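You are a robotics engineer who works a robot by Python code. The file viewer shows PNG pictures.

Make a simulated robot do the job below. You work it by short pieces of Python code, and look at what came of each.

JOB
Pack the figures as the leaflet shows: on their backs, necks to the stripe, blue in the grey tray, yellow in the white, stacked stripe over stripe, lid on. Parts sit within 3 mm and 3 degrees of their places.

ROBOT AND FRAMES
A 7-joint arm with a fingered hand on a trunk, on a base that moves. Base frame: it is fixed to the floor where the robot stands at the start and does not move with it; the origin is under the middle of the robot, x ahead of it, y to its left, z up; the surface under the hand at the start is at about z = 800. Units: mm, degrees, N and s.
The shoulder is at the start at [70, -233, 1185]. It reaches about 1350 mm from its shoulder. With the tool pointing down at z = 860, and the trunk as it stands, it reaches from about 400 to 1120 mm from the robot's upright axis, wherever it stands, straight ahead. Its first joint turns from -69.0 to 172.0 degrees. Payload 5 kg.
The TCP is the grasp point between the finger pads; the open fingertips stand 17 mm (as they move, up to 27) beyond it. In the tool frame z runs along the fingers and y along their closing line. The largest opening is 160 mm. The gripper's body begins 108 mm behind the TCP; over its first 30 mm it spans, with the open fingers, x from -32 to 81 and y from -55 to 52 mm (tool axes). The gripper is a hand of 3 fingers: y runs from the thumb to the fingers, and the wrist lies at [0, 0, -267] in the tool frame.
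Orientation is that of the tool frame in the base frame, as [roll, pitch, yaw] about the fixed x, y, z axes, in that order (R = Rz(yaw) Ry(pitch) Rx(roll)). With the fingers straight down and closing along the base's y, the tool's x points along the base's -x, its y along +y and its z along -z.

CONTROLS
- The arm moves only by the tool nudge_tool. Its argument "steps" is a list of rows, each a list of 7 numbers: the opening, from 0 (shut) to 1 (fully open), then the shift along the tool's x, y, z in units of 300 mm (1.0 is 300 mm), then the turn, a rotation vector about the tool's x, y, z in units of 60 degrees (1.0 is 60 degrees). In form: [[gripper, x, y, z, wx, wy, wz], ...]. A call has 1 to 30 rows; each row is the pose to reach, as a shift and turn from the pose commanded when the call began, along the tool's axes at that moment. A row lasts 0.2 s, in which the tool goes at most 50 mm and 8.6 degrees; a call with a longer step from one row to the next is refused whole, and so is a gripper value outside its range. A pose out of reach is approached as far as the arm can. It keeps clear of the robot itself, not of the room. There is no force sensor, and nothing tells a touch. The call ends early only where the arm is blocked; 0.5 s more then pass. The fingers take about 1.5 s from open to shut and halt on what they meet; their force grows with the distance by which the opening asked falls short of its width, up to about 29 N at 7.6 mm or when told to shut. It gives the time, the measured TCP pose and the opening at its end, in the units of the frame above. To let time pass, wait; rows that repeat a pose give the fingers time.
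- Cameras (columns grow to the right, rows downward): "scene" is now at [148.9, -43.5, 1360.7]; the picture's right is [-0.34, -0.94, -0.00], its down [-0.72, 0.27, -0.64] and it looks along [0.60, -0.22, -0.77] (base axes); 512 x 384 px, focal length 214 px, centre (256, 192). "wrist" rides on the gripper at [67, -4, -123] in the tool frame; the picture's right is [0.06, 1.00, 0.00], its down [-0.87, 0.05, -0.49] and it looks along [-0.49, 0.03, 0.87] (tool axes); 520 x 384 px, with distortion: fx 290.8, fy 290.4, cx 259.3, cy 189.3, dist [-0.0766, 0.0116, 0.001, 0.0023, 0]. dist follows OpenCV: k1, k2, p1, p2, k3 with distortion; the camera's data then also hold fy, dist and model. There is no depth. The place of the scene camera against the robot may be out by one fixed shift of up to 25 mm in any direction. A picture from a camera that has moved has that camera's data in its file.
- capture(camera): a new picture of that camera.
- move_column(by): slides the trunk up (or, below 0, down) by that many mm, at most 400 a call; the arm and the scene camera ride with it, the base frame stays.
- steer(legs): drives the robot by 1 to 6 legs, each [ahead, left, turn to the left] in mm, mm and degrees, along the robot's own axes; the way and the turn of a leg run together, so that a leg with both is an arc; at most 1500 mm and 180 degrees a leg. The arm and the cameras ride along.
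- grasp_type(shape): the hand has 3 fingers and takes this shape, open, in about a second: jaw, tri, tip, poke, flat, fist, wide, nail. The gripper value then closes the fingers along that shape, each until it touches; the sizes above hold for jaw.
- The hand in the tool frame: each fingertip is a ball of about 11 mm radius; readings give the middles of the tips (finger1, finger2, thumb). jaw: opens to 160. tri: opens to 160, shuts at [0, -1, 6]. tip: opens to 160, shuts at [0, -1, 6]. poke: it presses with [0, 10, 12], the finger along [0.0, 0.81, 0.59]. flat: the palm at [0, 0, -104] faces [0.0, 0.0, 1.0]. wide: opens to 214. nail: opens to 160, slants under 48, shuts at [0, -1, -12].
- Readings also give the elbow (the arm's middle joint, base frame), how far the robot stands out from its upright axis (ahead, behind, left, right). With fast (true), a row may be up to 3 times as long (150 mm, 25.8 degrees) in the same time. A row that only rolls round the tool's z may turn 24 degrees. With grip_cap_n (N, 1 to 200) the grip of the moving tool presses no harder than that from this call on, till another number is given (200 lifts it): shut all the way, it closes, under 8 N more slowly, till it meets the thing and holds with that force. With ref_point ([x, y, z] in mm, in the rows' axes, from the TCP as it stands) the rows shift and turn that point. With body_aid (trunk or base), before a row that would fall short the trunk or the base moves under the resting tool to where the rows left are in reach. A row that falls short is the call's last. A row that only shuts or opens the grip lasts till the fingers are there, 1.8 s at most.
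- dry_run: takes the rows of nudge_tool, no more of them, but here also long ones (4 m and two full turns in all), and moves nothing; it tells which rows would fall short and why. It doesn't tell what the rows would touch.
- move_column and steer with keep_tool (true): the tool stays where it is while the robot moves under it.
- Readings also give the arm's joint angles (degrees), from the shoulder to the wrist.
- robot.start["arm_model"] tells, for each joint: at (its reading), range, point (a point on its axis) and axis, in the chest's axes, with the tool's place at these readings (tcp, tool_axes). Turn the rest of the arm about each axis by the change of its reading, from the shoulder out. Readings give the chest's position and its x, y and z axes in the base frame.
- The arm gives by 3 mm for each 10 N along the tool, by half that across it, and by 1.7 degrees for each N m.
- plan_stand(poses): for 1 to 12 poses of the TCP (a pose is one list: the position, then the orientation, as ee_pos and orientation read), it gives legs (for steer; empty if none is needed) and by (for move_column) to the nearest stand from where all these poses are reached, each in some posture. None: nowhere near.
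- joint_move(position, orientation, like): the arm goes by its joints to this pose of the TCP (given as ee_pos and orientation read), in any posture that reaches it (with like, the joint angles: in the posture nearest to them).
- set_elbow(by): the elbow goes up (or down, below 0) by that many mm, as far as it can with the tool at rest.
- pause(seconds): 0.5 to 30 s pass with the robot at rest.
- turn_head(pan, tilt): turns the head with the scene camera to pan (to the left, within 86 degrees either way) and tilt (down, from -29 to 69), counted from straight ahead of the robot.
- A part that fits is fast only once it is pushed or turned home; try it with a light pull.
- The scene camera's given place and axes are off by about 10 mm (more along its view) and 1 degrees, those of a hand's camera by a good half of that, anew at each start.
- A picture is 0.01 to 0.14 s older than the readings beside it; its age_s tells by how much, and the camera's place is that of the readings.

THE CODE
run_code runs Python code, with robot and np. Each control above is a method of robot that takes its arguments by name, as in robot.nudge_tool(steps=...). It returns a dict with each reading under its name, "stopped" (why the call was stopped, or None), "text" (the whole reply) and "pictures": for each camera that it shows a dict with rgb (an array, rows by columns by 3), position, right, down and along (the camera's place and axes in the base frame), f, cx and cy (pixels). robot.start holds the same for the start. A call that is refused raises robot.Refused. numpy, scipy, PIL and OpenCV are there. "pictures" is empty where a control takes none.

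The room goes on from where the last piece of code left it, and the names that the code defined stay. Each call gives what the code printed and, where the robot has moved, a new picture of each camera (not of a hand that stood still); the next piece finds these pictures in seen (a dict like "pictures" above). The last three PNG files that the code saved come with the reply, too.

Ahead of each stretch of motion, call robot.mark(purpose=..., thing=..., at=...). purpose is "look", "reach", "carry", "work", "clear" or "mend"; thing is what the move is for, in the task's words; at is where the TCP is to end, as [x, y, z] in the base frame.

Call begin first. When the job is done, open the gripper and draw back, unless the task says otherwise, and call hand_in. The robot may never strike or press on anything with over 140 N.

Request:
begin()

```text
The code runs in /workdir/runs/start0.
t: 0.0
ee_pos: [465.9, -651.6, 1072.0]
orientation: [180.0, -0.1, -179.9]
width: 160.0
shape: jaw
fingertips: [[15.0, 89.6, 7.7], [-14.3, 90.1, 7.7], [-0.1, -91.4, 4.9]]
joint angles: [13.7, 122.1, -9.8, 118.9, -79.0, 29.6, 25.1]
elbow: [36.1, -709.7, 1476.8]
trunk travel left (down, up): [-575.0, 365.0]
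robot x, y, heading: [-1.2, -2.0, 0.1]
stands out: [522.0, 280.0, 280.0, 818.0]
chest position: [1.9, -6.0, 1184.5]
chest axes: [[1.0, 0.0, -0.0017], [0.0, 1.0, 0.0059], [0.0017, -0.0059, 1.0]]
head pan, tilt: [-20.2, 49.9]
at 0 s; pictures: scene, wrist
```

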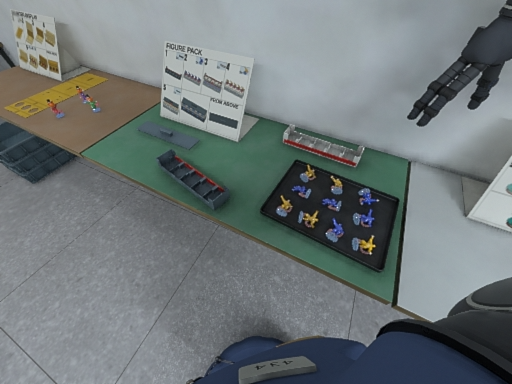

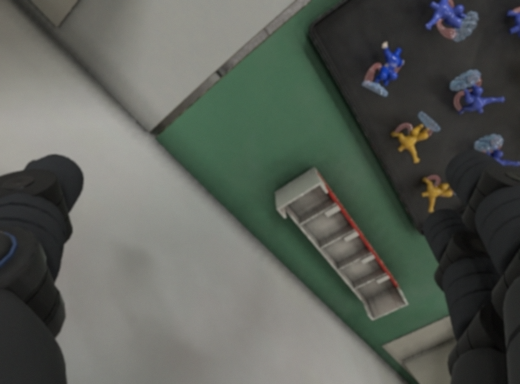

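```python
import numpy as np, cv2, os
from PIL import Image
print(robot.start.keys())
for k,v in robot.start.items():
    if k not in('pictures','text'): print(k,v)
for c,p in robot.start['pictures'].items():
    print(c,{k:v for k,v in p.items() if k!='rgb'})
def save(rgb,name,box=None,s=3):
    im=Image.fromarray(np.asarray(rgb).astype(np.uint8))
    if box: im=im.crop(box)
    im=im.resize((int(im.width*s),int(im.height*s)),Image.LANCZOS)
    im.save(name)
P0=robot.start['pictures']
save(P0['scene']['rgb'],'a.png',(120,30,280,220),6)
save(P0['scene']['rgb'],'b.png',(250,110,420,280),6)
save(P0['wrist']['rgb'],'c.png',None,2.5)
```

```text
dict_keys(['stopped', 'text', 't', 'ee_pos', 'orientation', 'width', 'shape', 'fingertips', 'joint angles', 'elbow', 'trunk travel left (down, up)', 'robot x, y, heading', 'stands out', 'chest position', 'chest axes', 'head pan, tilt', 'pictures', 'arm_model'])
stopped None
t 0.0
ee_pos [465.9, -651.6, 1072.0]
orientation [180.0, -0.1, -179.9]
width 160.0
shape jaw
fingertips [[15.0, 89.6, 7.7], [-14.3, 90.1, 7.7], [-0.1, -91.4, 4.9]]
joint angles [13.7, 122.1, -9.8, 118.9, -79.0, 29.6, 25.1]
elbow [36.1, -709.7, 1476.8]
trunk travel left (down, up) [-575.0, 365.0]
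robot x, y, heading [-1.2, -2.0, 0.1]
stands out [522.0, 280.0, 280.0, 818.0]
chest position [1.9, -6.0, 1184.5]
chest axes [[1.0, 0.0, -0.0017], [0.0, 1.0, 0.0059], [0.0017, -0.0059, 1.0]]
head pan, tilt [-20.2, 49.9]
arm_model {'at': [13.73, 122.12, -9.79, 118.93, -78.97, 29.56, 25.13], 'range': [[-66.0, 170.0], [-23.0, 147.0], [-147.0, 147.0], [2.0, 144.0], [-84.0, 84.0], [-115.0, 115.0], [-172.0, 172.0]], 'point': [[68.0, -138.3, 1.5], [68.0, -226.2, 2.0], [46.6, -368.4, 89.8], [34.0, -703.5, 298.3], [442.0, -593.2, 246.1], [461.9, -636.2, 164.6], [462.0, -636.8, 109.6]], 'axis': [[0.0, -1.0, 0.0059], [-0.971, -0.0014, -0.239], [-0.1271, -0.8439, 0.5212], [-0.0344, 0.5289, 0.848], [0.3683, -0.782, 0.5028], [0.9053, 0.4247, -0.0026], [0.0022, -0.0109, -0.9999]], 'slides': [False, False, False, False, False, False, False], 'tcp': [462.5, -639.1, -102.1], 'tool_axes': [[-1.0, -0.0001, -0.0022], [0.0, 0.9999, -0.0109], [0.0022, -0.0109, -0.9999]]}
scene {'position': array([ 148.9,  -43.5, 1360.7]), 'right': array([-0.3446, -0.9388, -0.0049]), 'down': array([-0.7187,  0.2672, -0.6419]), 'along': array([ 0.6039, -0.2176, -0.7667]), 'f': 214.1, 'cx': 256.0, 'cy': 192.0, 'age_s': 0.02}
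wrist {'position': array([ 398.9, -655.9, 1196. ]), 'right': array([-6.230e-02,  9.981e-01,  5.000e-04]), 'down': array([0.87  , 0.0541, 0.49  ]), 'along': array([ 0.4891,  0.0309, -0.8717]), 'f': 290.8, 'cx': 259.3, 'cy': 189.3, 'fy': 290.4, 'dist': array([-0.0766,  0.0116,  0.001 ,  0.0023,  0.    ]), 'model': 'radial', 'age_s': 0.036}
at 0 s; pictures: a.png, b.png, c.png
```

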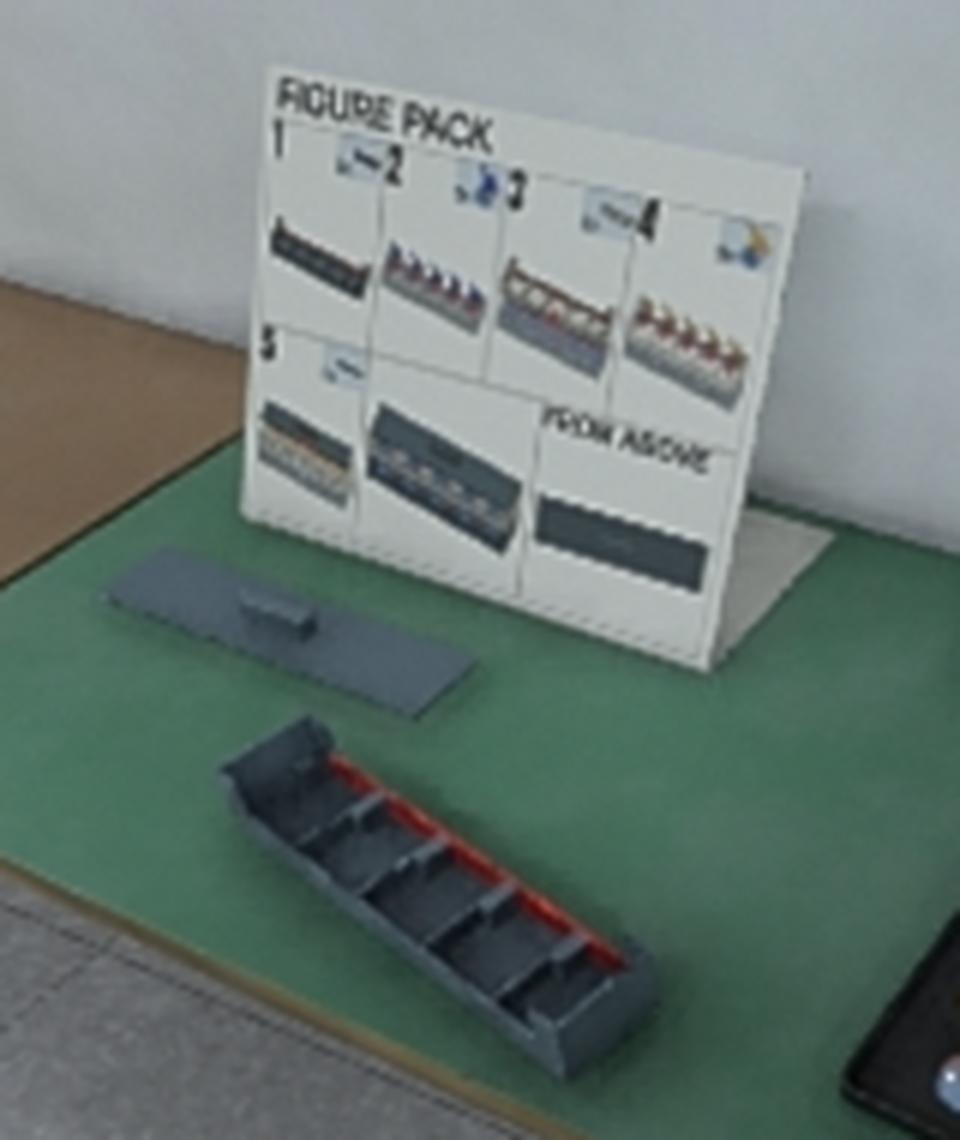

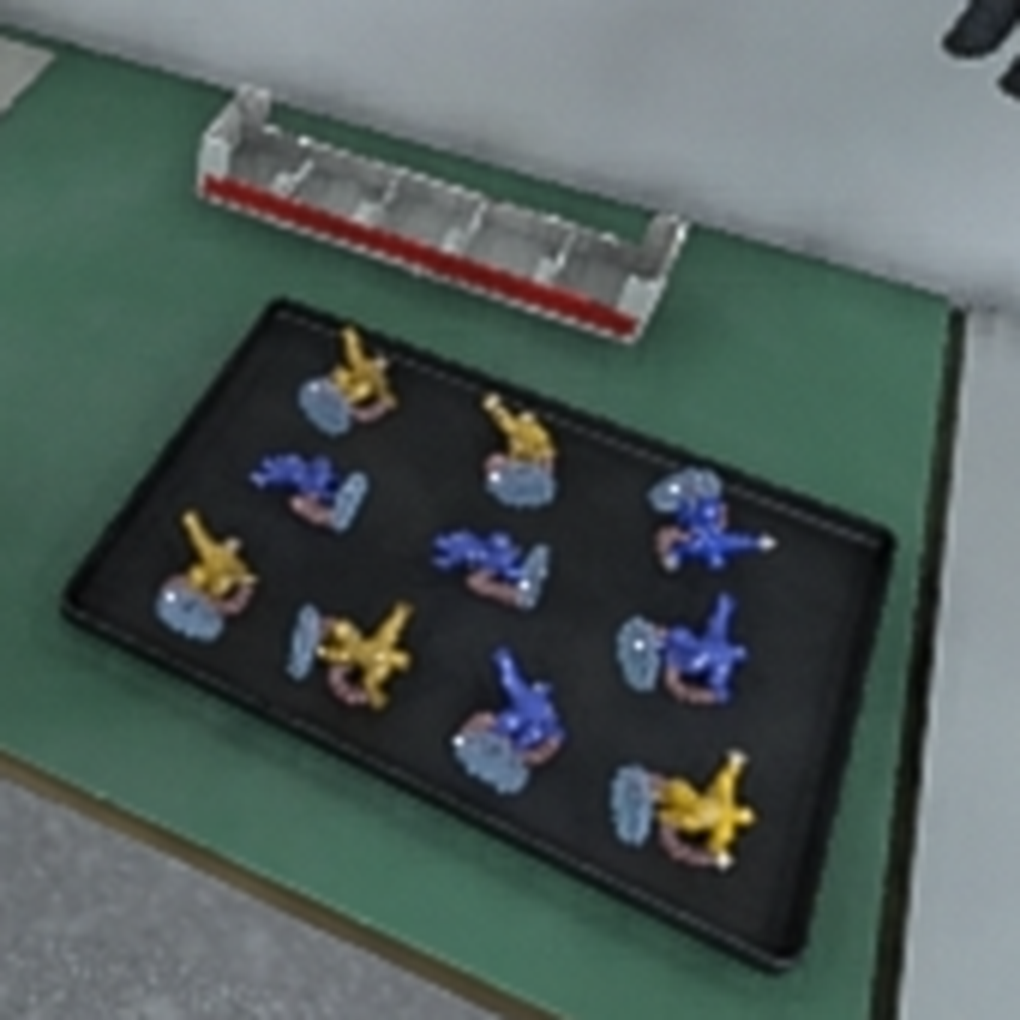

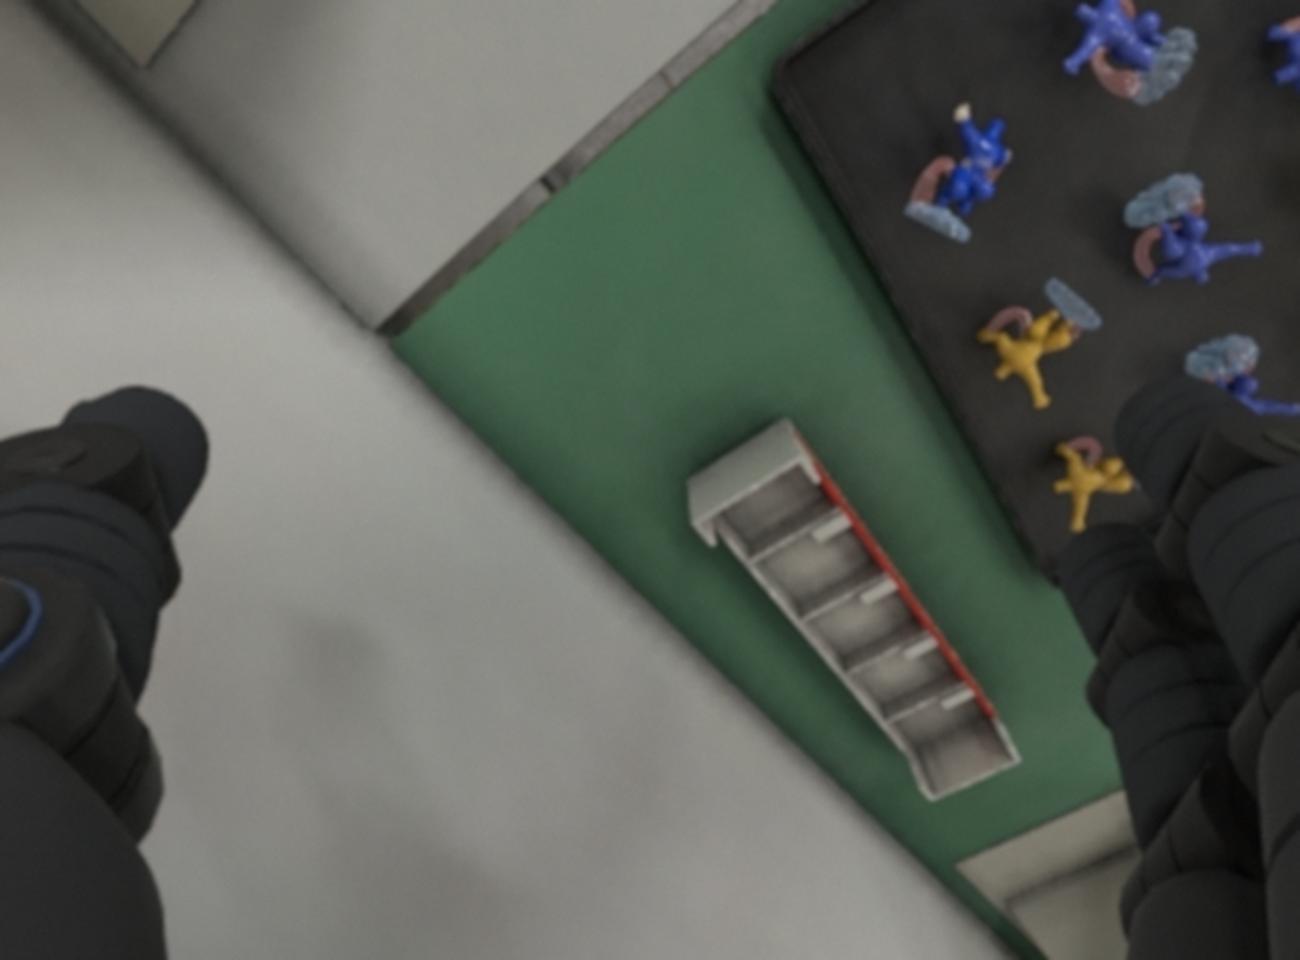

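```python
from scipy.spatial.transform import Rotation as Rot
def camR(p): return np.array([p['right'],p['down'],p['along']]).T  # cam->base
def Kd(p):
    K=np.array([[p['f'],0,p['cx']],[0,p.get('fy',p['f']),p['cy']],[0,0,1.]])
    d=np.array(p.get('dist',np.zeros(5)),float)
    return K,d
def ray(p,uv):
    K,d=Kd(p)
    uv=np.array(uv,float).reshape(-1,1,2)
    n=cv2.undistortPointsIter(uv,K,d,None,None,(cv2.TERM_CRITERIA_COUNT|cv2.TERM_CRITERIA_EPS,50,1e-9)).reshape(-1,2)
    v=np.c_[n,np.ones(len(n))]@camR(p).T
    return v/np.linalg.norm(v,axis=1,keepdims=True)
def bp(p,uv,z):
    r=ray(p,uv); o=np.array(p['position'],float)
    t=(z-o[2])/r[:,2]
    X=o+r*t[:,None]
    return X[0] if np.ndim(uv)==1 else X
def proj(p,X):
    K,d=Kd(p)
    X=np.array(X,float); one=X.ndim==1
    Xc=(X.reshape(-1,3)-np.array(p['position']))@camR(p)
    x=Xc[:,0]/Xc[:,2]; y=Xc[:,1]/Xc[:,2]
    r2=x*x+y*y
    k=1+d[0]*r2+d[1]*r2**2+d[4]*r2**3
    xd=x*k+2*d[2]*x*y+d[3]*(r2+2*x*x); yd=y*k+d[2]*(r2+2*y*y)+2*d[3]*x*y
    uv=np.c_[K[0,0]*xd+K[0,2],K[1,1]*yd+K[1,2]]
    uv[Xc[:,2]<1]=-1e4
    return uv[0] if one else uv
def topview(p,x0,x1,y0,y1,z,s=1.5,grid=50,name=None):
    # up=+x, left=+y
    H=int((x1-x0)*s);W=int((y1-y0)*s)
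    xs=x1-(np.arange(H)+.5)/s; ys=y1-(np.arange(W)+.5)/s
    X,Y=np.meshgrid(xs,ys,indexing='ij')
    uv=proj(p,np.c_[X.ravel(),Y.ravel(),np.full(X.size,z)]).astype(np.float32)
    im=cv2.remap(np.asarray(p['rgb']).astype(np.uint8),uv[:,0].reshape(H,W),uv[:,1].reshape(H,W),cv2.INTER_CUBIC)
    im=np.ascontiguousarray(im)
    if grid:
        for x in np.arange(np.ceil(x0/grid)*grid,x1,grid):
            r=int((x1-x)*s); cv2.line(im,(0,r),(12,r),(255,255,0),1); cv2.putText(im,str(int(x)),(14,r+4),0,0.4,(255,255,0),1)
            for y in np.arange(np.ceil(y0/grid)*grid,y1,grid):
                c=int((y1-y)*s); cv2.drawMarker(im,(c,r),(255,255,0),cv2.MARKER_CROSS,5,1)
        for y in np.arange(np.ceil(y0/grid)*grid,y1,grid):
            c=int((y1-y)*s); cv2.line(im,(c,0),(c,12),(255,255,0),1); cv2.putText(im,str(int(y)),(c-14,24),0,0.4,(255,255,0),1)
    if name: Image.fromarray(im).save(name)
    return im
topview(P0['scene'],150,950,-750,550,800,1.0,name='a.png')
topview(P0['wrist'],200,800,-750,-200,800,1.6,name='b.png');
```

```text
at 0 s; pictures: a.png, b.png
```

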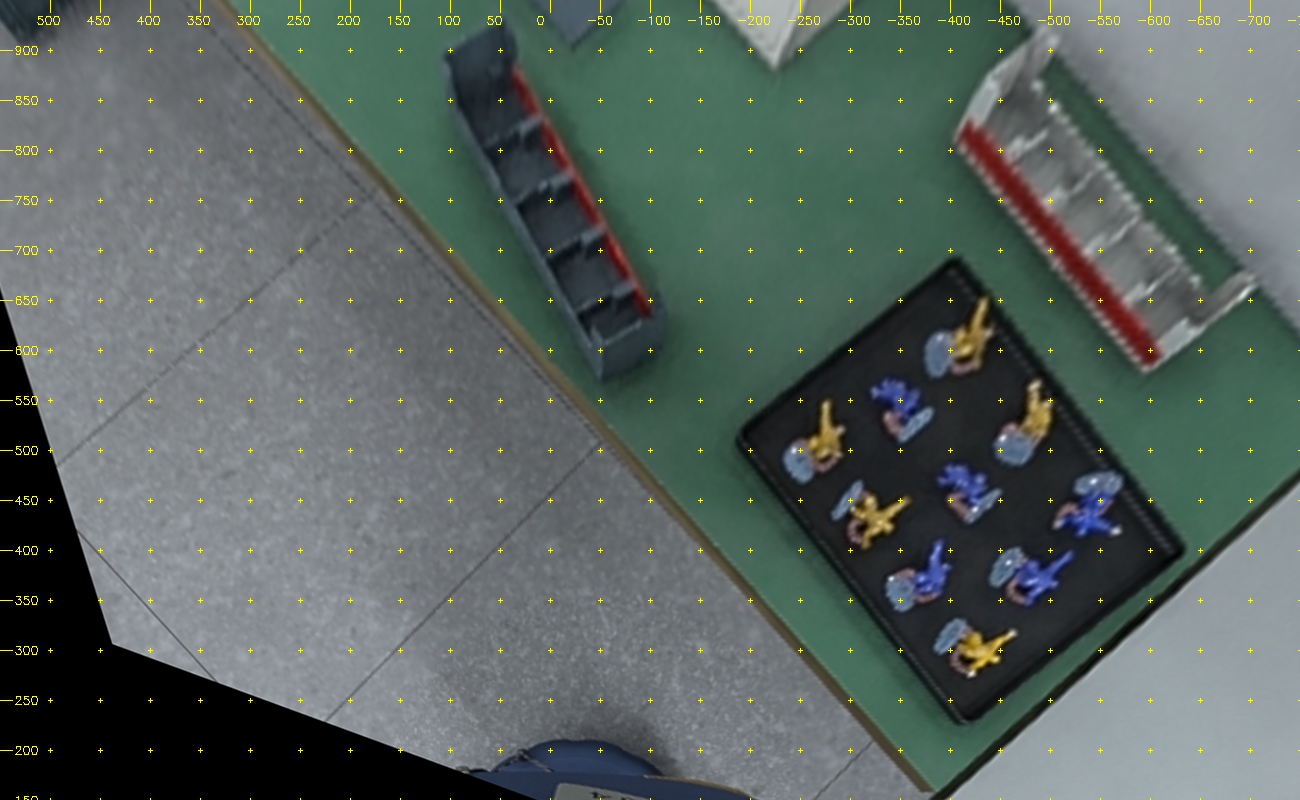

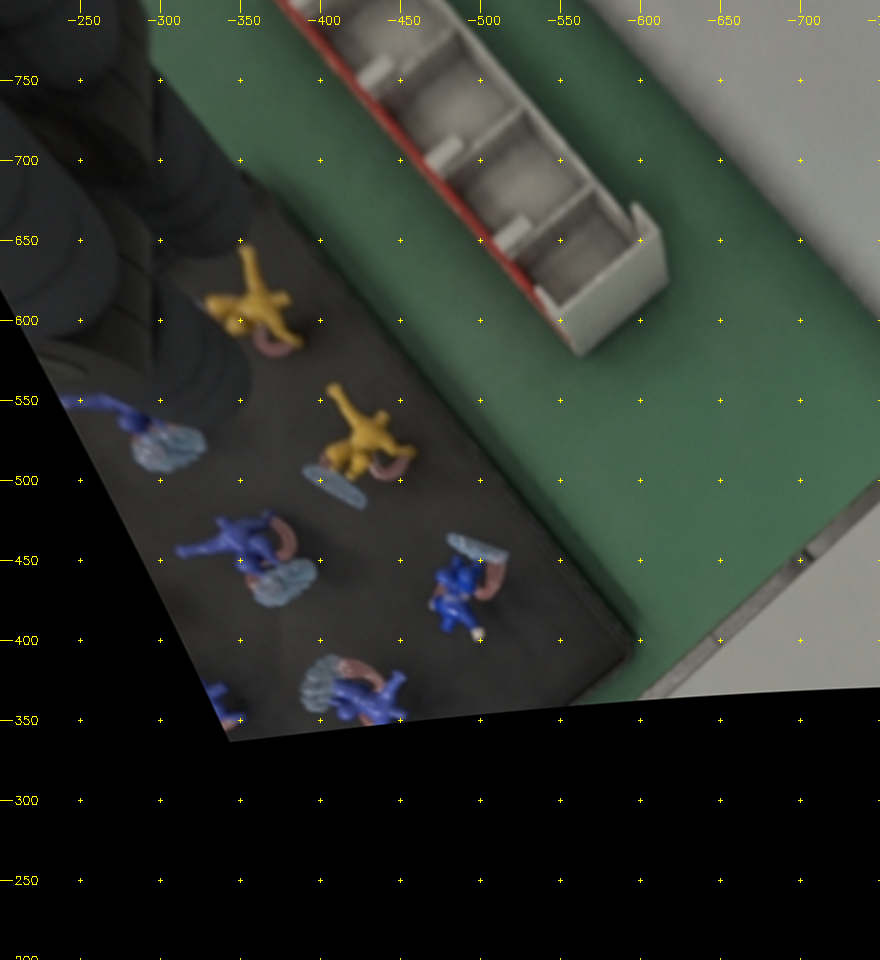

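```python
save(P0['wrist']['rgb'],'a.png',(350,0,520,110),8)
save(P0['wrist']['rgb'],'b.png',(370,100,520,220),8)
def tri(obs):
    A=np.zeros((3,3));b=np.zeros(3)
    for p,uv in obs:
        r=ray(p,uv)[0];M=np.eye(3)-np.outer(r,r);A+=M;b+=M@np.array(p['position'])
    X=np.linalg.solve(A,b)
    return X,[np.round(proj(p,X)-np.array(uv),1) for p,uv in obs]
S,Wc=P0['scene'],P0['wrist']
def sb(x,y): return (250+x/6-.5,110+y/6-.5)
def wc(x,y): return (x/2.5-.5,y/2.5-.5)
print('table corner',tri([(S,sb(955,305)),(Wc,wc(388,340))]))
print('white tray corner',tri([(S,sb(637,342)),(Wc,wc(790,420))]))
print('black tray corner',tri([(S,sb(893,535)),(Wc,wc(775,70))]))
print('hand',tri([(S,sb(767,542)),(Wc,wc(962,112))]))
print('hand y',tri([(S,sb(492,402)),(Wc,wc(1042,402))]))
c=robot.capture(camera='scene'); print(np.abs(c['pictures']['scene']['rgb'].astype(float)-S['rgb']).mean(), c['t'])
```

```text
table corner (array([ 530.96647315, -793.35791143,  814.27519832]), [array([-1.2, -1. ]), array([-1.3, -4. ])])
white tray corner (array([ 558.94538052, -569.13325243,  831.47967393]), [array([-0.7, -1.1]), array([-0.6, -3.4])])
black tray corner (array([ 388.98919372, -601.47009379,  830.67246799]), [array([-1.1, -0.8]), array([-0.8, -3.5])])
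hand (array([ 399.24510272, -520.0484497 ,  849.15336543]), [array([-1. , -0.9]), array([-0.5, -3.5])])
hand y (array([ 530.4827412 , -443.98479693,  852.59654155]), [array([-0.7, -1.2]), array([-0.5, -3.4])])
Traceback (most recent call last):
  File "code3", line 18, in <module>
    c=robot.capture(camera='scene'); print(np.abs(c['pictures']['scene']['rgb'].astype(float)-S['rgb']).mean(), c['t'])
                                                                                                                ~^^^^^
KeyError: 't'
at 0 s; pictures: a.png, b.png
```

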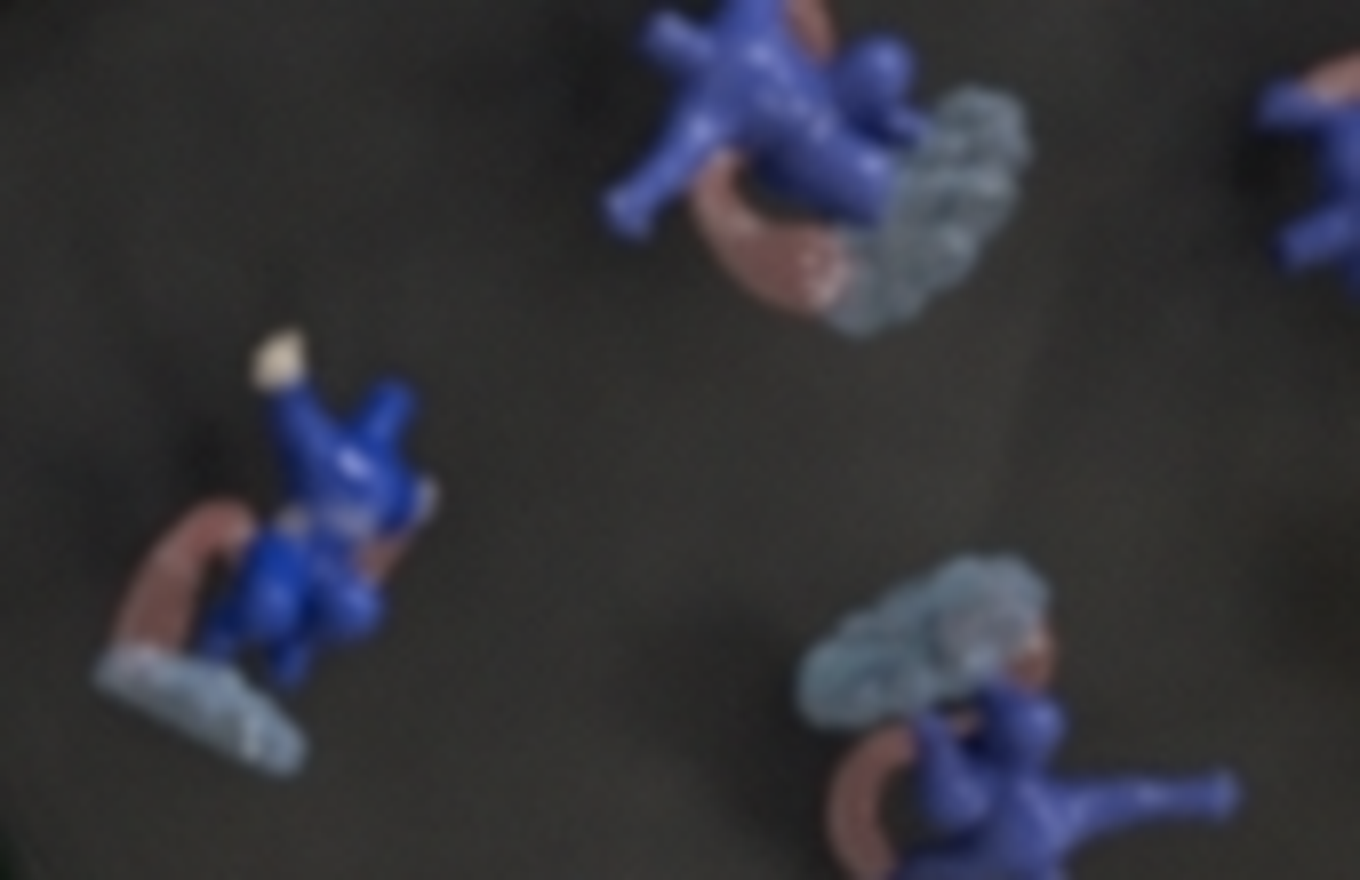

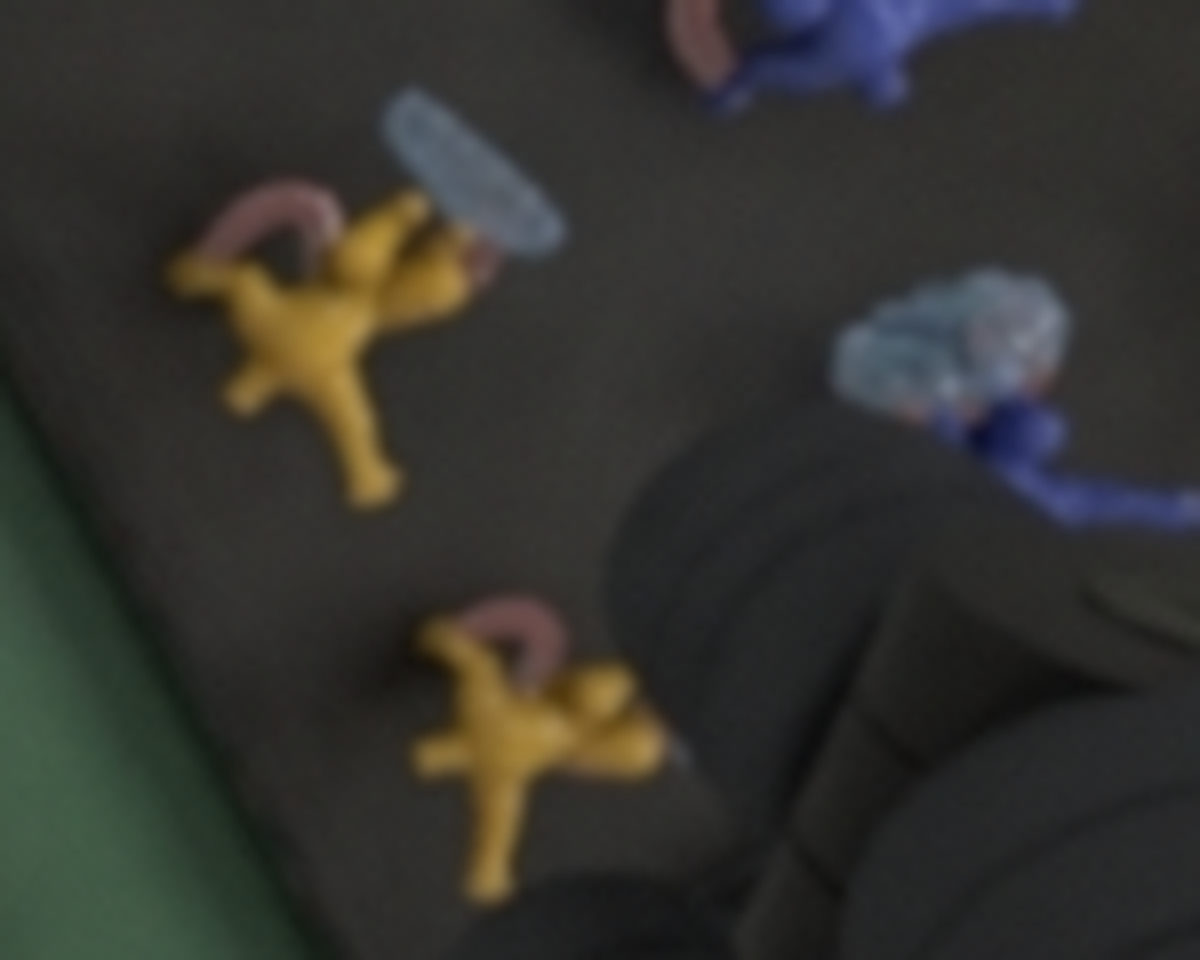

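```python
c=robot.capture(camera='wrist'); print(c.keys(), c['text'])
print(np.abs(c['pictures']['wrist']['rgb'].astype(float)-Wc['rgb']).mean())
def Rori(o): return Rot.from_euler('xyz',o,degrees=True).as_matrix()
def oriR(R): return Rot.from_matrix(R).as_euler('xyz',degrees=True)
def Rz(a): return Rot.from_euler('z',a,degrees=True).as_matrix()
def Rx(a): return Rot.from_euler('x',a,degrees=True).as_matrix()
def Ry(a): return Rot.from_euler('y',a,degrees=True).as_matrix()
def Rh(h): return Rori([180,0,180+h])
CMD={'p':np.array(robot.start['ee_pos'],float),'R':Rori(robot.start['orientation']),'g':1.0}
LAST={'r':robot.start}
def rows_for(poses):
    rows=[]
    for p,R,g in poses:
        d=CMD['R'].T@(np.array(p)-CMD['p'])/300
        w=Rot.from_matrix(CMD['R'].T@R).as_rotvec(degrees=True)/60
        rows.append([float(np.clip(g,0,1))]+[float(x) for x in d]+[float(x) for x in w])
    return rows
def dry(poses):
    r=robot.dry_run(steps=rows_for(poses)); return r
r=dry([(np.array([400,-450,1000.]),Rh(-35),1),(np.array([365,-360,920.]),Rh(-60),1),(np.array([365,-360,840.]),Rh(-60),1)])
print(r.keys()); print(r['text'])
for h in (-150,-120,-90,-60,0,60,120,170):
    r=dry([(np.array([420,-450,950.]),Rh(h/2),1),(np.array([420,-450,840.]),Rh(h),1)]); print(h,r['text'])
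```

```text
dict_keys(['stopped', 'text', 'taken', 'pictures']) taken
5.769354300213675
dict_keys(['stopped', 'text', 'would fall short', 'fingertips at the last pose, as now bent (base frame)', 'pictures'])
would fall short: row 1, 2, 3 (row 1: joint 4 at its end (1 is at the shoulder); short by 10.0 mm and 2.0 degrees; the last pose is in reach with the trunk moved by 200.0 mm; with body_aid the robot looks for a place from which the rows are in reach)
fingertips at the last pose, as now bent (base frame): [[436.0, -301.0, 835.0], [450.0, -327.0, 835.0], [285.0, -405.0, 837.0]]
-150 would fall short: row 2 (row 2: joint 2, 4, 7 at its end (1 is at the shoulder); short by 52.0 mm and 36.0 degrees; another posture of the arm reaches the last pose; with body_aid the robot looks for a place from which the rows are in reach)
fingertips at the last pose, as now bent (base frame): [[478.0, -519.0, 835.0], [452.0, -534.0, 835.0], [374.0, -369.0, 837.0]]
-120 would fall short: row 2 (row 2: joint 2, 4, 7 at its end (1 is at the shoulder); short by 10.0 mm and 6.0 degrees; the last pose is in reach with the trunk moved by 150.0 mm; with body_aid the robot looks for a place from which the rows are in reach)
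fingertips at the last pose, as now bent (base frame): [[505.0, -481.0, 835.0], [490.0, -507.0, 835.0], [340.0, -403.0, 837.0]]
-90 every row is in reach
fingertips at the last pose, as now bent (base frame): [[510.0, -434.0, 835.0], [510.0, -464.0, 835.0], [328.0, -449.0, 837.0]]
-60 every row is in reach
fingertips at the last pose, as now bent (base frame): [[490.0, -391.0, 835.0], [505.0, -417.0, 835.0], [340.0, -495.0, 837.0]]
0 every row is in reach
fingertips at the last pose, as now bent (base frame): [[405.0, -359.0, 835.0], [435.0, -359.0, 835.0], [420.0, -541.0, 837.0]]
60 every row is in reach
fingertips at the last pose, as now bent (base frame): [[334.0, -417.0, 835.0], [350.0, -391.0, 835.0], [499.0, -495.0, 837.0]]
120 every row is in reach
fingertips at the last pose, as now bent (base frame): [[349.0, -507.0, 835.0], [334.0, -481.0, 835.0], [500.0, -403.0, 837.0]]
170 every row is in reach
fingertips at the last pose, as now bent (base frame): [[419.0, -540.0, 835.0], [389.0, -535.0, 835.0], [436.0, -358.0, 837.0]]
at 0 s; pictures: scene, wrist
```

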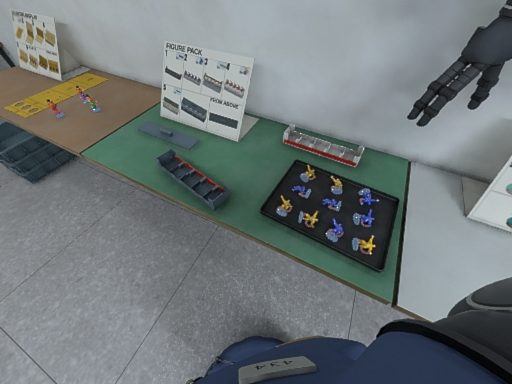

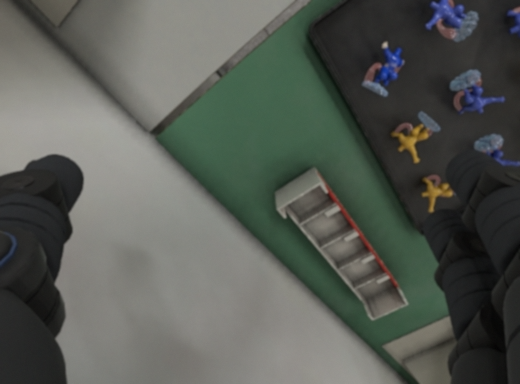

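```python
def cap(cam,n=6):
    acc=[];p=None
    for i in range(n):
        p=robot.capture(camera=cam)['pictures'][cam]; acc.append(p['rgb'].astype(np.float32))
    a=np.array(acc); q=dict(p); q['rgb']=np.clip(a.mean(0),0,255); q['stack']=a
    return q
w=cap('wrist',10); s=cap('scene',10)
print(w['stack'].mean((1,2,3)), w['stack'].std(0).mean(), s['stack'].std(0).mean())
W0=w;S0=s
def save(rgb,name,box=None,s=3,gam=1.0,sharp=0):
    a=np.asarray(rgb).astype(np.float32)
    if sharp: a=a+sharp*(a-cv2.GaussianBlur(a,(0,0),1.2))
    a=255*(np.clip(a,0,255)/255)**gam
    if box: a=a[box[1]:box[3],box[0]:box[2]]
    a=cv2.resize(a,None,fx=s,fy=s,interpolation=cv2.INTER_CUBIC)
    Image.fromarray(np.clip(a,0,255).astype(np.uint8)).save(name)
save(w['rgb'],'a.png',(260,155,420,330),6,0.8,1.2)
save(s['rgb'],'b.png',(155,35,260,145),10,1,0.3)
save(s['rgb'],'c.png',(130,115,240,215),10,0.7,0.3)
```

```text
[ 80.91611   89.268364  92.103455 100.03336   85.94526   89.68218
  91.508354  89.26413   94.05966   86.37395 ] 4.928831 0.70924824
at 0 s; pictures: a.png, b.png, c.png
```

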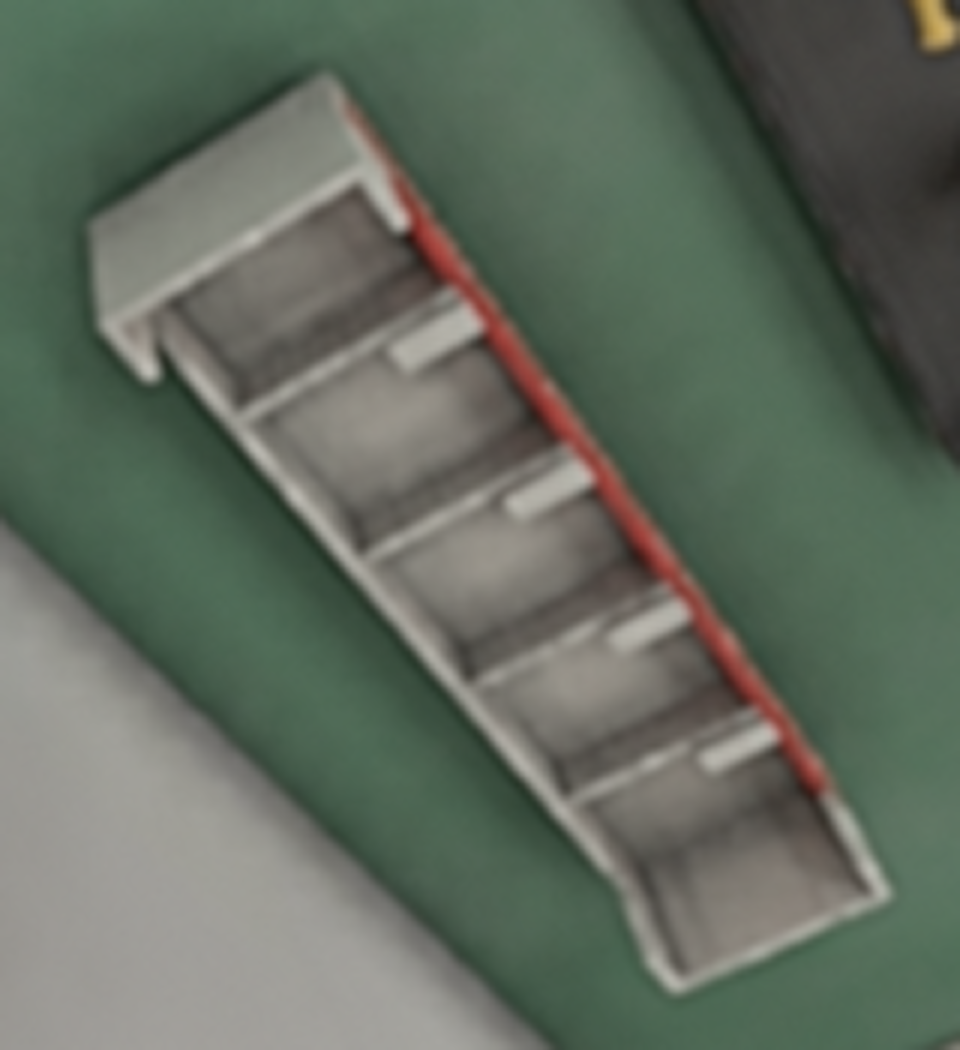

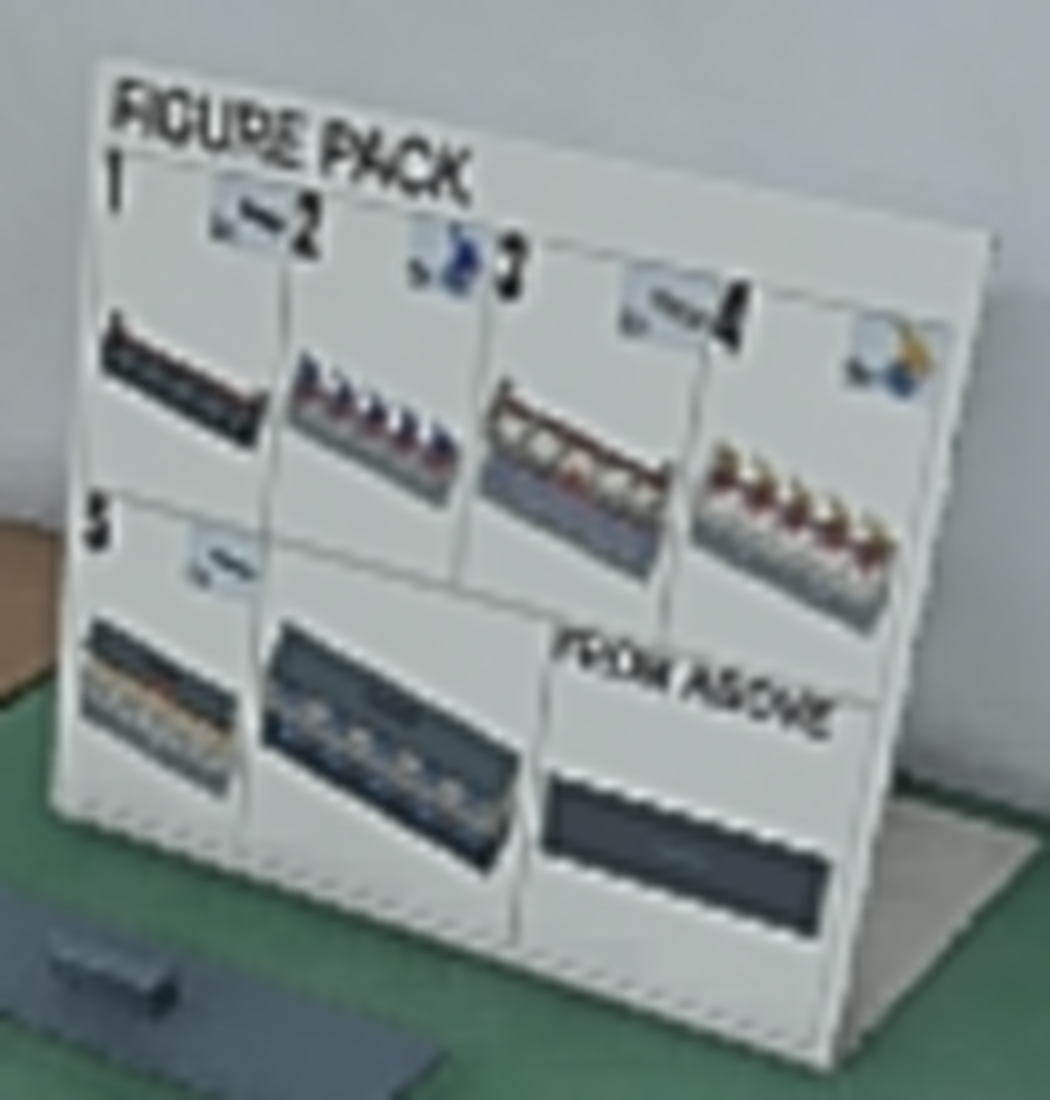

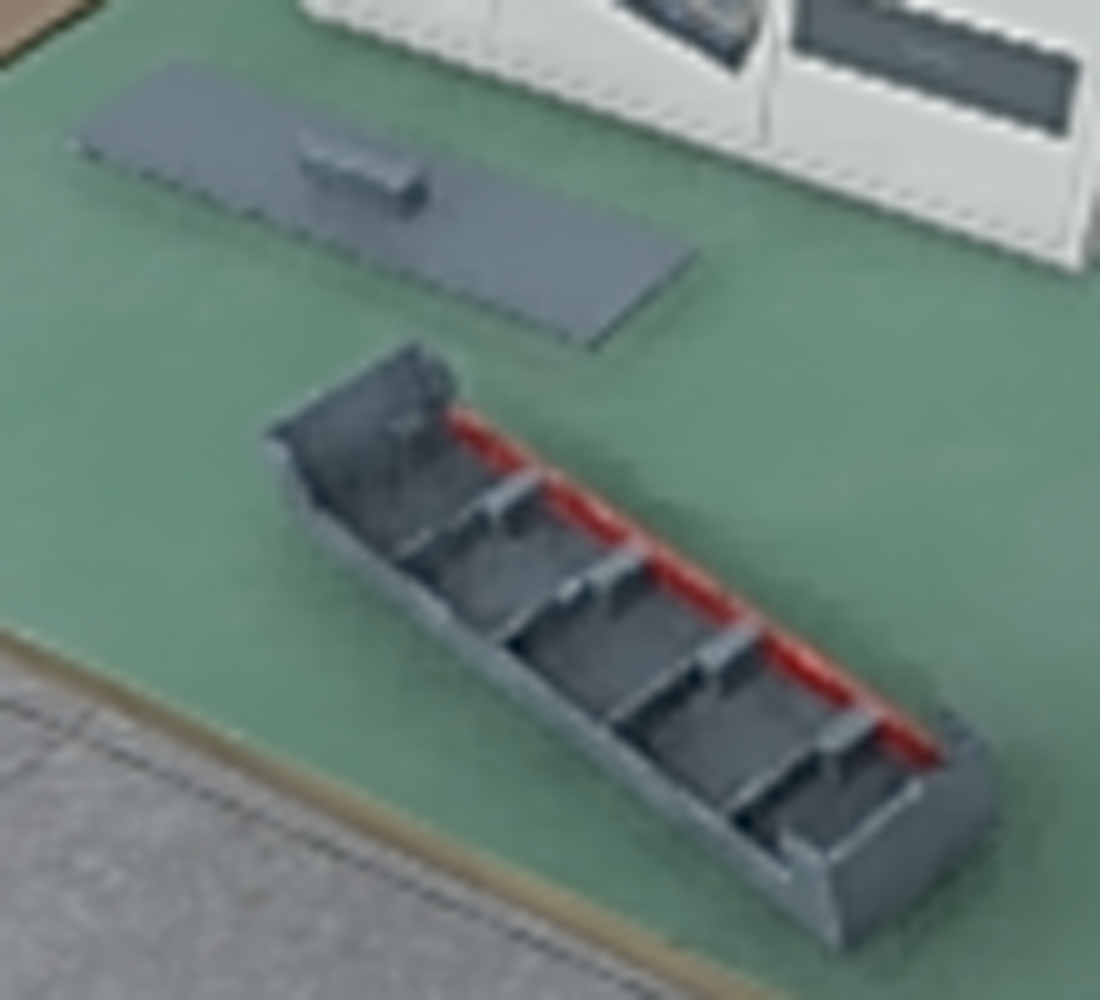

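```python
AM=robot.start['arm_model']
q0=np.array(AM['at']);AX=np.array(AM['axis']);AX/=np.linalg.norm(AX,axis=1,keepdims=True);PT=np.array(AM['point']);RNG=np.array(AM['range'])
T0p=np.array(AM['tcp']);T0R=np.array(AM['tool_axes']).T
def fk(q,allp=False):
    R=np.eye(3);t=np.zeros(3);pts=[]
    for i in range(7):
        pts.append(R@PT[i]+t)
        Ri=Rot.from_rotvec(AX[i]*np.radians(q[i]-q0[i])).as_matrix()
        t=R@(PT[i]-Ri@PT[i])+t;R=R@Ri
    if allp: return R@T0p+t,R@T0R,np.array(pts)
    return R@T0p+t,R@T0R
print(fk(q0))
from scipy.optimize import least_squares
def ik(p,R,qi,chest=np.array([1.9,-6,1184.5]),yaw=0):
    pl=Rz(-yaw)@(np.array(p)-chest);Rl=Rz(-yaw)@R
    def f(q):
        a,b=fk(q)
        return np.r_[(a-pl),Rot.from_matrix(Rl.T@b).as_rotvec(degrees=True)*3,(q-qi)*0.01]
    r=least_squares(f,np.clip(qi,RNG[:,0]+1,RNG[:,1]-1),bounds=(RNG[:,0],RNG[:,1]))
    return np.round(r.x,0),round(np.linalg.norm(r.fun[:6]),1)
for dz in (0,150,250):
    print('trunk',dz)
    for nm,p in [('Y5',(300,-410,830)),('B4',(365,-350,830)),('B4hi',(365,-350,930)),('Y3',(510,-260,830)),('B3',(430,-510,830)),('greyN',(620,-50,830)),('greyF',(840,50,830)),('lid',(930,30,830)),('white',(690,-480,830))]:
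        print(nm,*ik(p,Rh(60),q0+np.array([0,0,0,0,0,0,-40]),np.array([1.9,-6,1184.5+dz])))
```

```text
(array([ 462.5, -639.1, -102.1]), array([[-1.000e+00,  0.000e+00,  2.200e-03],
       [-1.000e-04,  9.999e-01, -1.090e-02],
       [-2.200e-03, -1.090e-02, -9.999e-01]]))
trunk 0
Y5 [-27. 147. -25. 144. -14.  13.  -7.] 56.5
B4 [-32. 147.  -4. 144. -25.  10.   9.] 42.4
B4hi [-17. 147.  -3. 144. -31.  26.   9.] 49.1
Y3 [-44. 145.  26. 139. -42.   3.  24.] 0.0
B3 [ -8. 107.  -5. 137. -69.   2. -12.] 0.0
greyN [-66. 147.  59. 125. -54.   6.  29.] 36.0
greyF [-66. 147.  53. 109. -31.   6.  17.] 125.9
lid [-66. 147.  51. 103. -27.   6.  13.] 145.7
white [-44. 135.  16. 110. -45.  18.  -9.] 0.0
trunk 150
Y5 [ 114.   84. -147.  144.  -66.  -19.   -6.] 19.7
B4 [ 110.   63. -147.  144.  -57.  -22.    9.] 6.4
B4hi [ 127.   65. -147.  144.  -64.    1.    9.] 34.5
Y3 [ 74.  55. -92. 131. -84. -17.  16.] 0.0
B3 [  8.  83. -25. 130. -81. -16. -19.] 0.0
greyN [-66. 147.  37. 125. -26.  -4.  20.] 88.4
greyF [-66. 147.  40. 112. -17.   0.  14.] 190.7
lid [-66. 147.  39. 106. -15.   1.  11.] 212.0
white [ 68.  63. -78. 100. -84. -11. -24.] 0.0
trunk 250
Y5 [ -3.  77. -34. 139. -74. -36. -13.] 0.0
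B4 [ 27.  68. -59. 136. -84. -35.   0.] 0.0
B4hi [ 110.   63. -147.  144.  -57.  -22.    9.] 6.4
Y3 [ 56.  53. -82. 124. -84. -27.   7.] 0.0
B3 [-60. 116.   7. 124. -35. -16. -18.] 0.0
greyN [ 67.  28. -91. 106. -84. -22.  17.] 0.0
greyF [-66. 147.  34. 113. -11.  -2.  12.] 251.7
lid [-66. 147.  33. 108. -11.  -0.  10.] 272.4
white [ 49.  58. -60.  93. -84. -20. -31.] 0.0
at 0 s; pictures: none, as the robot has not moved
```

```python
def seq(pts):
    # long rows for dry run, splitting big turns
    out=[];h0=0
    for p,h in pts:
        out.append((np.array(p,float),Rh(h),1))
    return out
for h in (-63,27,117):
  for nm,p in [('greyN',(620,-50,830)),('greyF',(840,50,830)),('lid',(930,30,830)),('white',(690,-480,830))]:
    r=dry(seq([((520,-400,950),h/2),((p[0],p[1],950),h),(p,h)])); print(h,nm,r['text'].split('\n')[0])
poses=[]
for p,h in [((300,-410,830),60),((365,-350,830),120),((365,-350,940),120),((620,-50,830),117),((840,50,830),117),((930,30,830),117),((690,-480,830),-45),((300,-410,940),-120),((840,50,950),-63)]:
    poses.append(list(p)+list(oriR(Rh(h))))
r=robot.plan_stand(poses=[[float(x) for x in q] for q in poses]); print(r['text'])
```

```text
-63 greyN would fall short: row 2, 3 (row 2: joint 1, 2 at its end (1 is at the shoulder); short by 46.0 mm and 4.0 degrees; another posture of the arm reaches the last pose; with body_aid the robot looks for a place from which the rows are in reach)
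-63 greyF would fall short: row 2, 3 (row 2: joint 1, 2 at its end (1 is at the shoulder); short by 220.0 mm and 13.0 degrees; another posture of the arm reaches the last pose; with body_aid the robot looks for a place from which the rows are in reach)
-63 lid would fall short: row 2, 3 (row 2: joint 1, 2 at its end (1 is at the shoulder); short by 251.0 mm and 14.0 degrees; another posture of the arm reaches the last pose; with body_aid the robot looks for a place from which the rows are in reach)
-63 white every row is in reach
27 greyN would fall short: row 2, 3 (row 2: joint 1, 2 at its end (1 is at the shoulder); short by 46.0 mm and 2.0 degrees; another posture of the arm reaches the last pose; with body_aid the robot looks for a place from which the rows are in reach)
27 greyF would fall short: row 2, 3 (row 2: joint 1, 2 at its end (1 is at the shoulder); short by 220.0 mm and 6.0 degrees; another posture of the arm reaches the last pose; with body_aid the robot looks for a place from which the rows are in reach)
27 lid would fall short: row 2, 3 (row 2: joint 1, 2 at its end (1 is at the shoulder); short by 251.0 mm and 6.0 degrees; another posture of the arm reaches the last pose; with body_aid the robot looks for a place from which the rows are in reach)
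27 white every row is in reach
117 greyN would fall short: row 2, 3 (row 2: joint 1, 2 at its end (1 is at the shoulder); short by 47.0 mm and 7.0 degrees; another posture of the arm reaches the last pose; with body_aid the robot looks for a place from which the rows are in reach)
117 greyF would fall short: row 2, 3 (row 2: joint 1, 2 at its end (1 is at the shoulder); short by 220.0 mm and 24.0 degrees; another posture of the arm reaches the last pose; with body_aid the robot looks for a place from which the rows are in reach)
117 lid would fall short: row 2, 3 (row 2: joint 1, 2 at its end (1 is at the shoulder); short by 253.0 mm and 24.0 degrees; another posture of the arm reaches the last pose; with body_aid the robot looks for a place from which the rows are in reach)
117 white every row is in reach
legs: [[0.0, 225.0, 0.0]]
by: 0.0
at 0 s; pictures: scene, wrist
```

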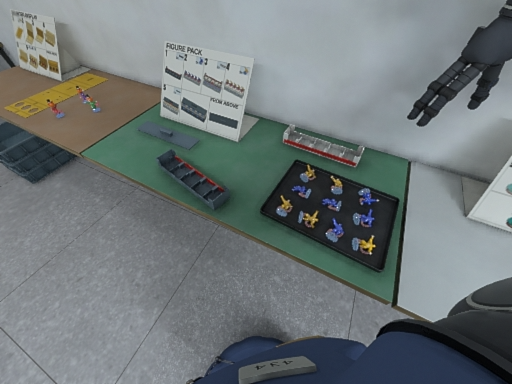

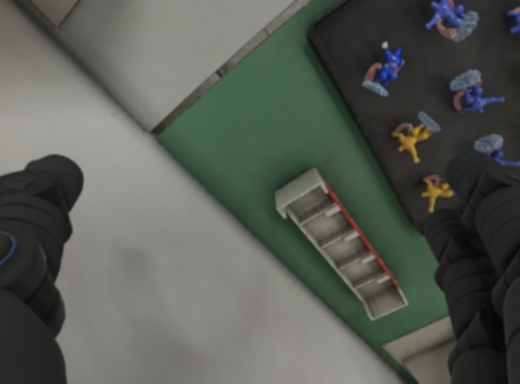

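```python
def rotm(a,t):
    K=np.array([[0,-a[2],a[1]],[a[2],0,-a[0]],[-a[1],a[0],0]]);return np.eye(3)+np.sin(t)*K+(1-np.cos(t))*K@K
def fkJ(q):
    R=np.eye(3);t=np.zeros(3);pts=[];axs=[]
    for i in range(7):
        pts.append(R@PT[i]+t);axs.append(R@AX[i])
        Ri=rotm(AX[i],np.radians(q[i]-q0[i]))
        t=R@(PT[i]-Ri@PT[i])+t;R=R@Ri
    p=R@T0p+t;Rt=R@T0R
    J=np.array([np.r_[np.cross(a,p-x),a*300] for a,x in zip(axs,pts)]).T
    return p,Rt,J,np.array(pts)
MID=RNG.mean(1);HALF=(RNG[:,1]-RNG[:,0])/2
def ik2(pl,Rl,qi,free7=True,it=60):
    q=np.array(qi,float)
    for k in range(it):
        p,R,J,_=fkJ(q)
        e=np.r_[pl-p,Rot.from_matrix(Rl@R.T).as_rotvec()*300]
        n=np.linalg.norm(e)
        if n>60: e*=60/n
        Jp=J.T@np.linalg.inv(J@J.T+25*np.eye(6))
        x=(q-MID)/HALF; g=-(x**5); g[6]=0
        dq=np.degrees(Jp@e)+(np.eye(7)-Jp@J)@g*(12 if k<it-8 else 0)
        q=q+dq
        q[:6]=np.clip(q[:6],RNG[:6,0],RNG[:6,1])
    p,R,J,_=fkJ(q)
    return q,np.linalg.norm(pl-p)
import time
t=time.time()
for dz in (0,150):
  print('trunk',dz)
  ys=list(range(100,-1101,-100))
  print('     ',' '.join('%5d'%y for y in ys))
  for x in range(1000,-1,-100):
    row=[]
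    for y in ys:
        q,e=ik2(np.array([x,y,850-1184.5-dz]),Rh(0),q0,it=50)
        m=np.min(np.minimum(q-RNG[:,0],RNG[:,1]-q)[:6])
        row.append('%5d'%m if e<2 else '    .')
    print('%5d'%x,' '.join(row))
print(time.time()-t)
```

```text
trunk 0
        100     0  -100  -200  -300  -400  -500  -600  -700  -800  -900 -1000 -1100
 1000     .     .     .     .     .     .     .     .     .     .     .     .     .
  900     .     .     .     .     .     .     1     3     2     .     .     .     .
  800     .     .     .     .     0     5     9    11    12    10     3     .     .
  700     .     .     .     0     5    11    15    18    20    20    17     6     .
  600     .     .     .     2     9    16    21    24    26    27    27    22     7
  500     .     .     .     3     4     7    13    21    28    29    30    31    24
  400     .     .     .     .     .     .     3    12    22    27    28    31    34
  300     .     .     .     .     .     .     .     4    15    22    24    28    33
  200     .     .     .     .     .     .     .     .    11    16    19    23    30
  100     .     .     .     .     .     .     .     .     6     9    13    19    26
    0     .     .     .     .     .     .     .     .     .     2     8    15    23
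trunk 150
        100     0  -100  -200  -300  -400  -500  -600  -700  -800  -900 -1000 -1100
 1000     .     .     .     .     .     .     .     .     .     .     .     .     .
  900     .     .     .     .     .     .     .     .     .     .     .     .     .
  800     .     .     .     .     .     .     1     1     0     .     .     .     .
  700     .     .     .     .     0     4     7     9     9     7     1     .     .
  600     .     .     .     .     3     8    13    18    20    20    15     4     .
  500     .     .     .     .     5    12    18    26    32    31    32    23     3
  400     .     .     .     .     .     3     9    17    26    36    36    33    28
  300     .     .     .     .     .     .     1    10    20    31    35    38    37
  200     .     .     .     .     .     .     .     5    15    27    29    33    40
  100     .     .     .     .     .     .     .     3    13    22    25    29    36
    0     .     .     .     .     .     .     .     3    14    18    21    26    33
15.477186679840088
at 0 s; pictures: none, as the robot has not moved
```

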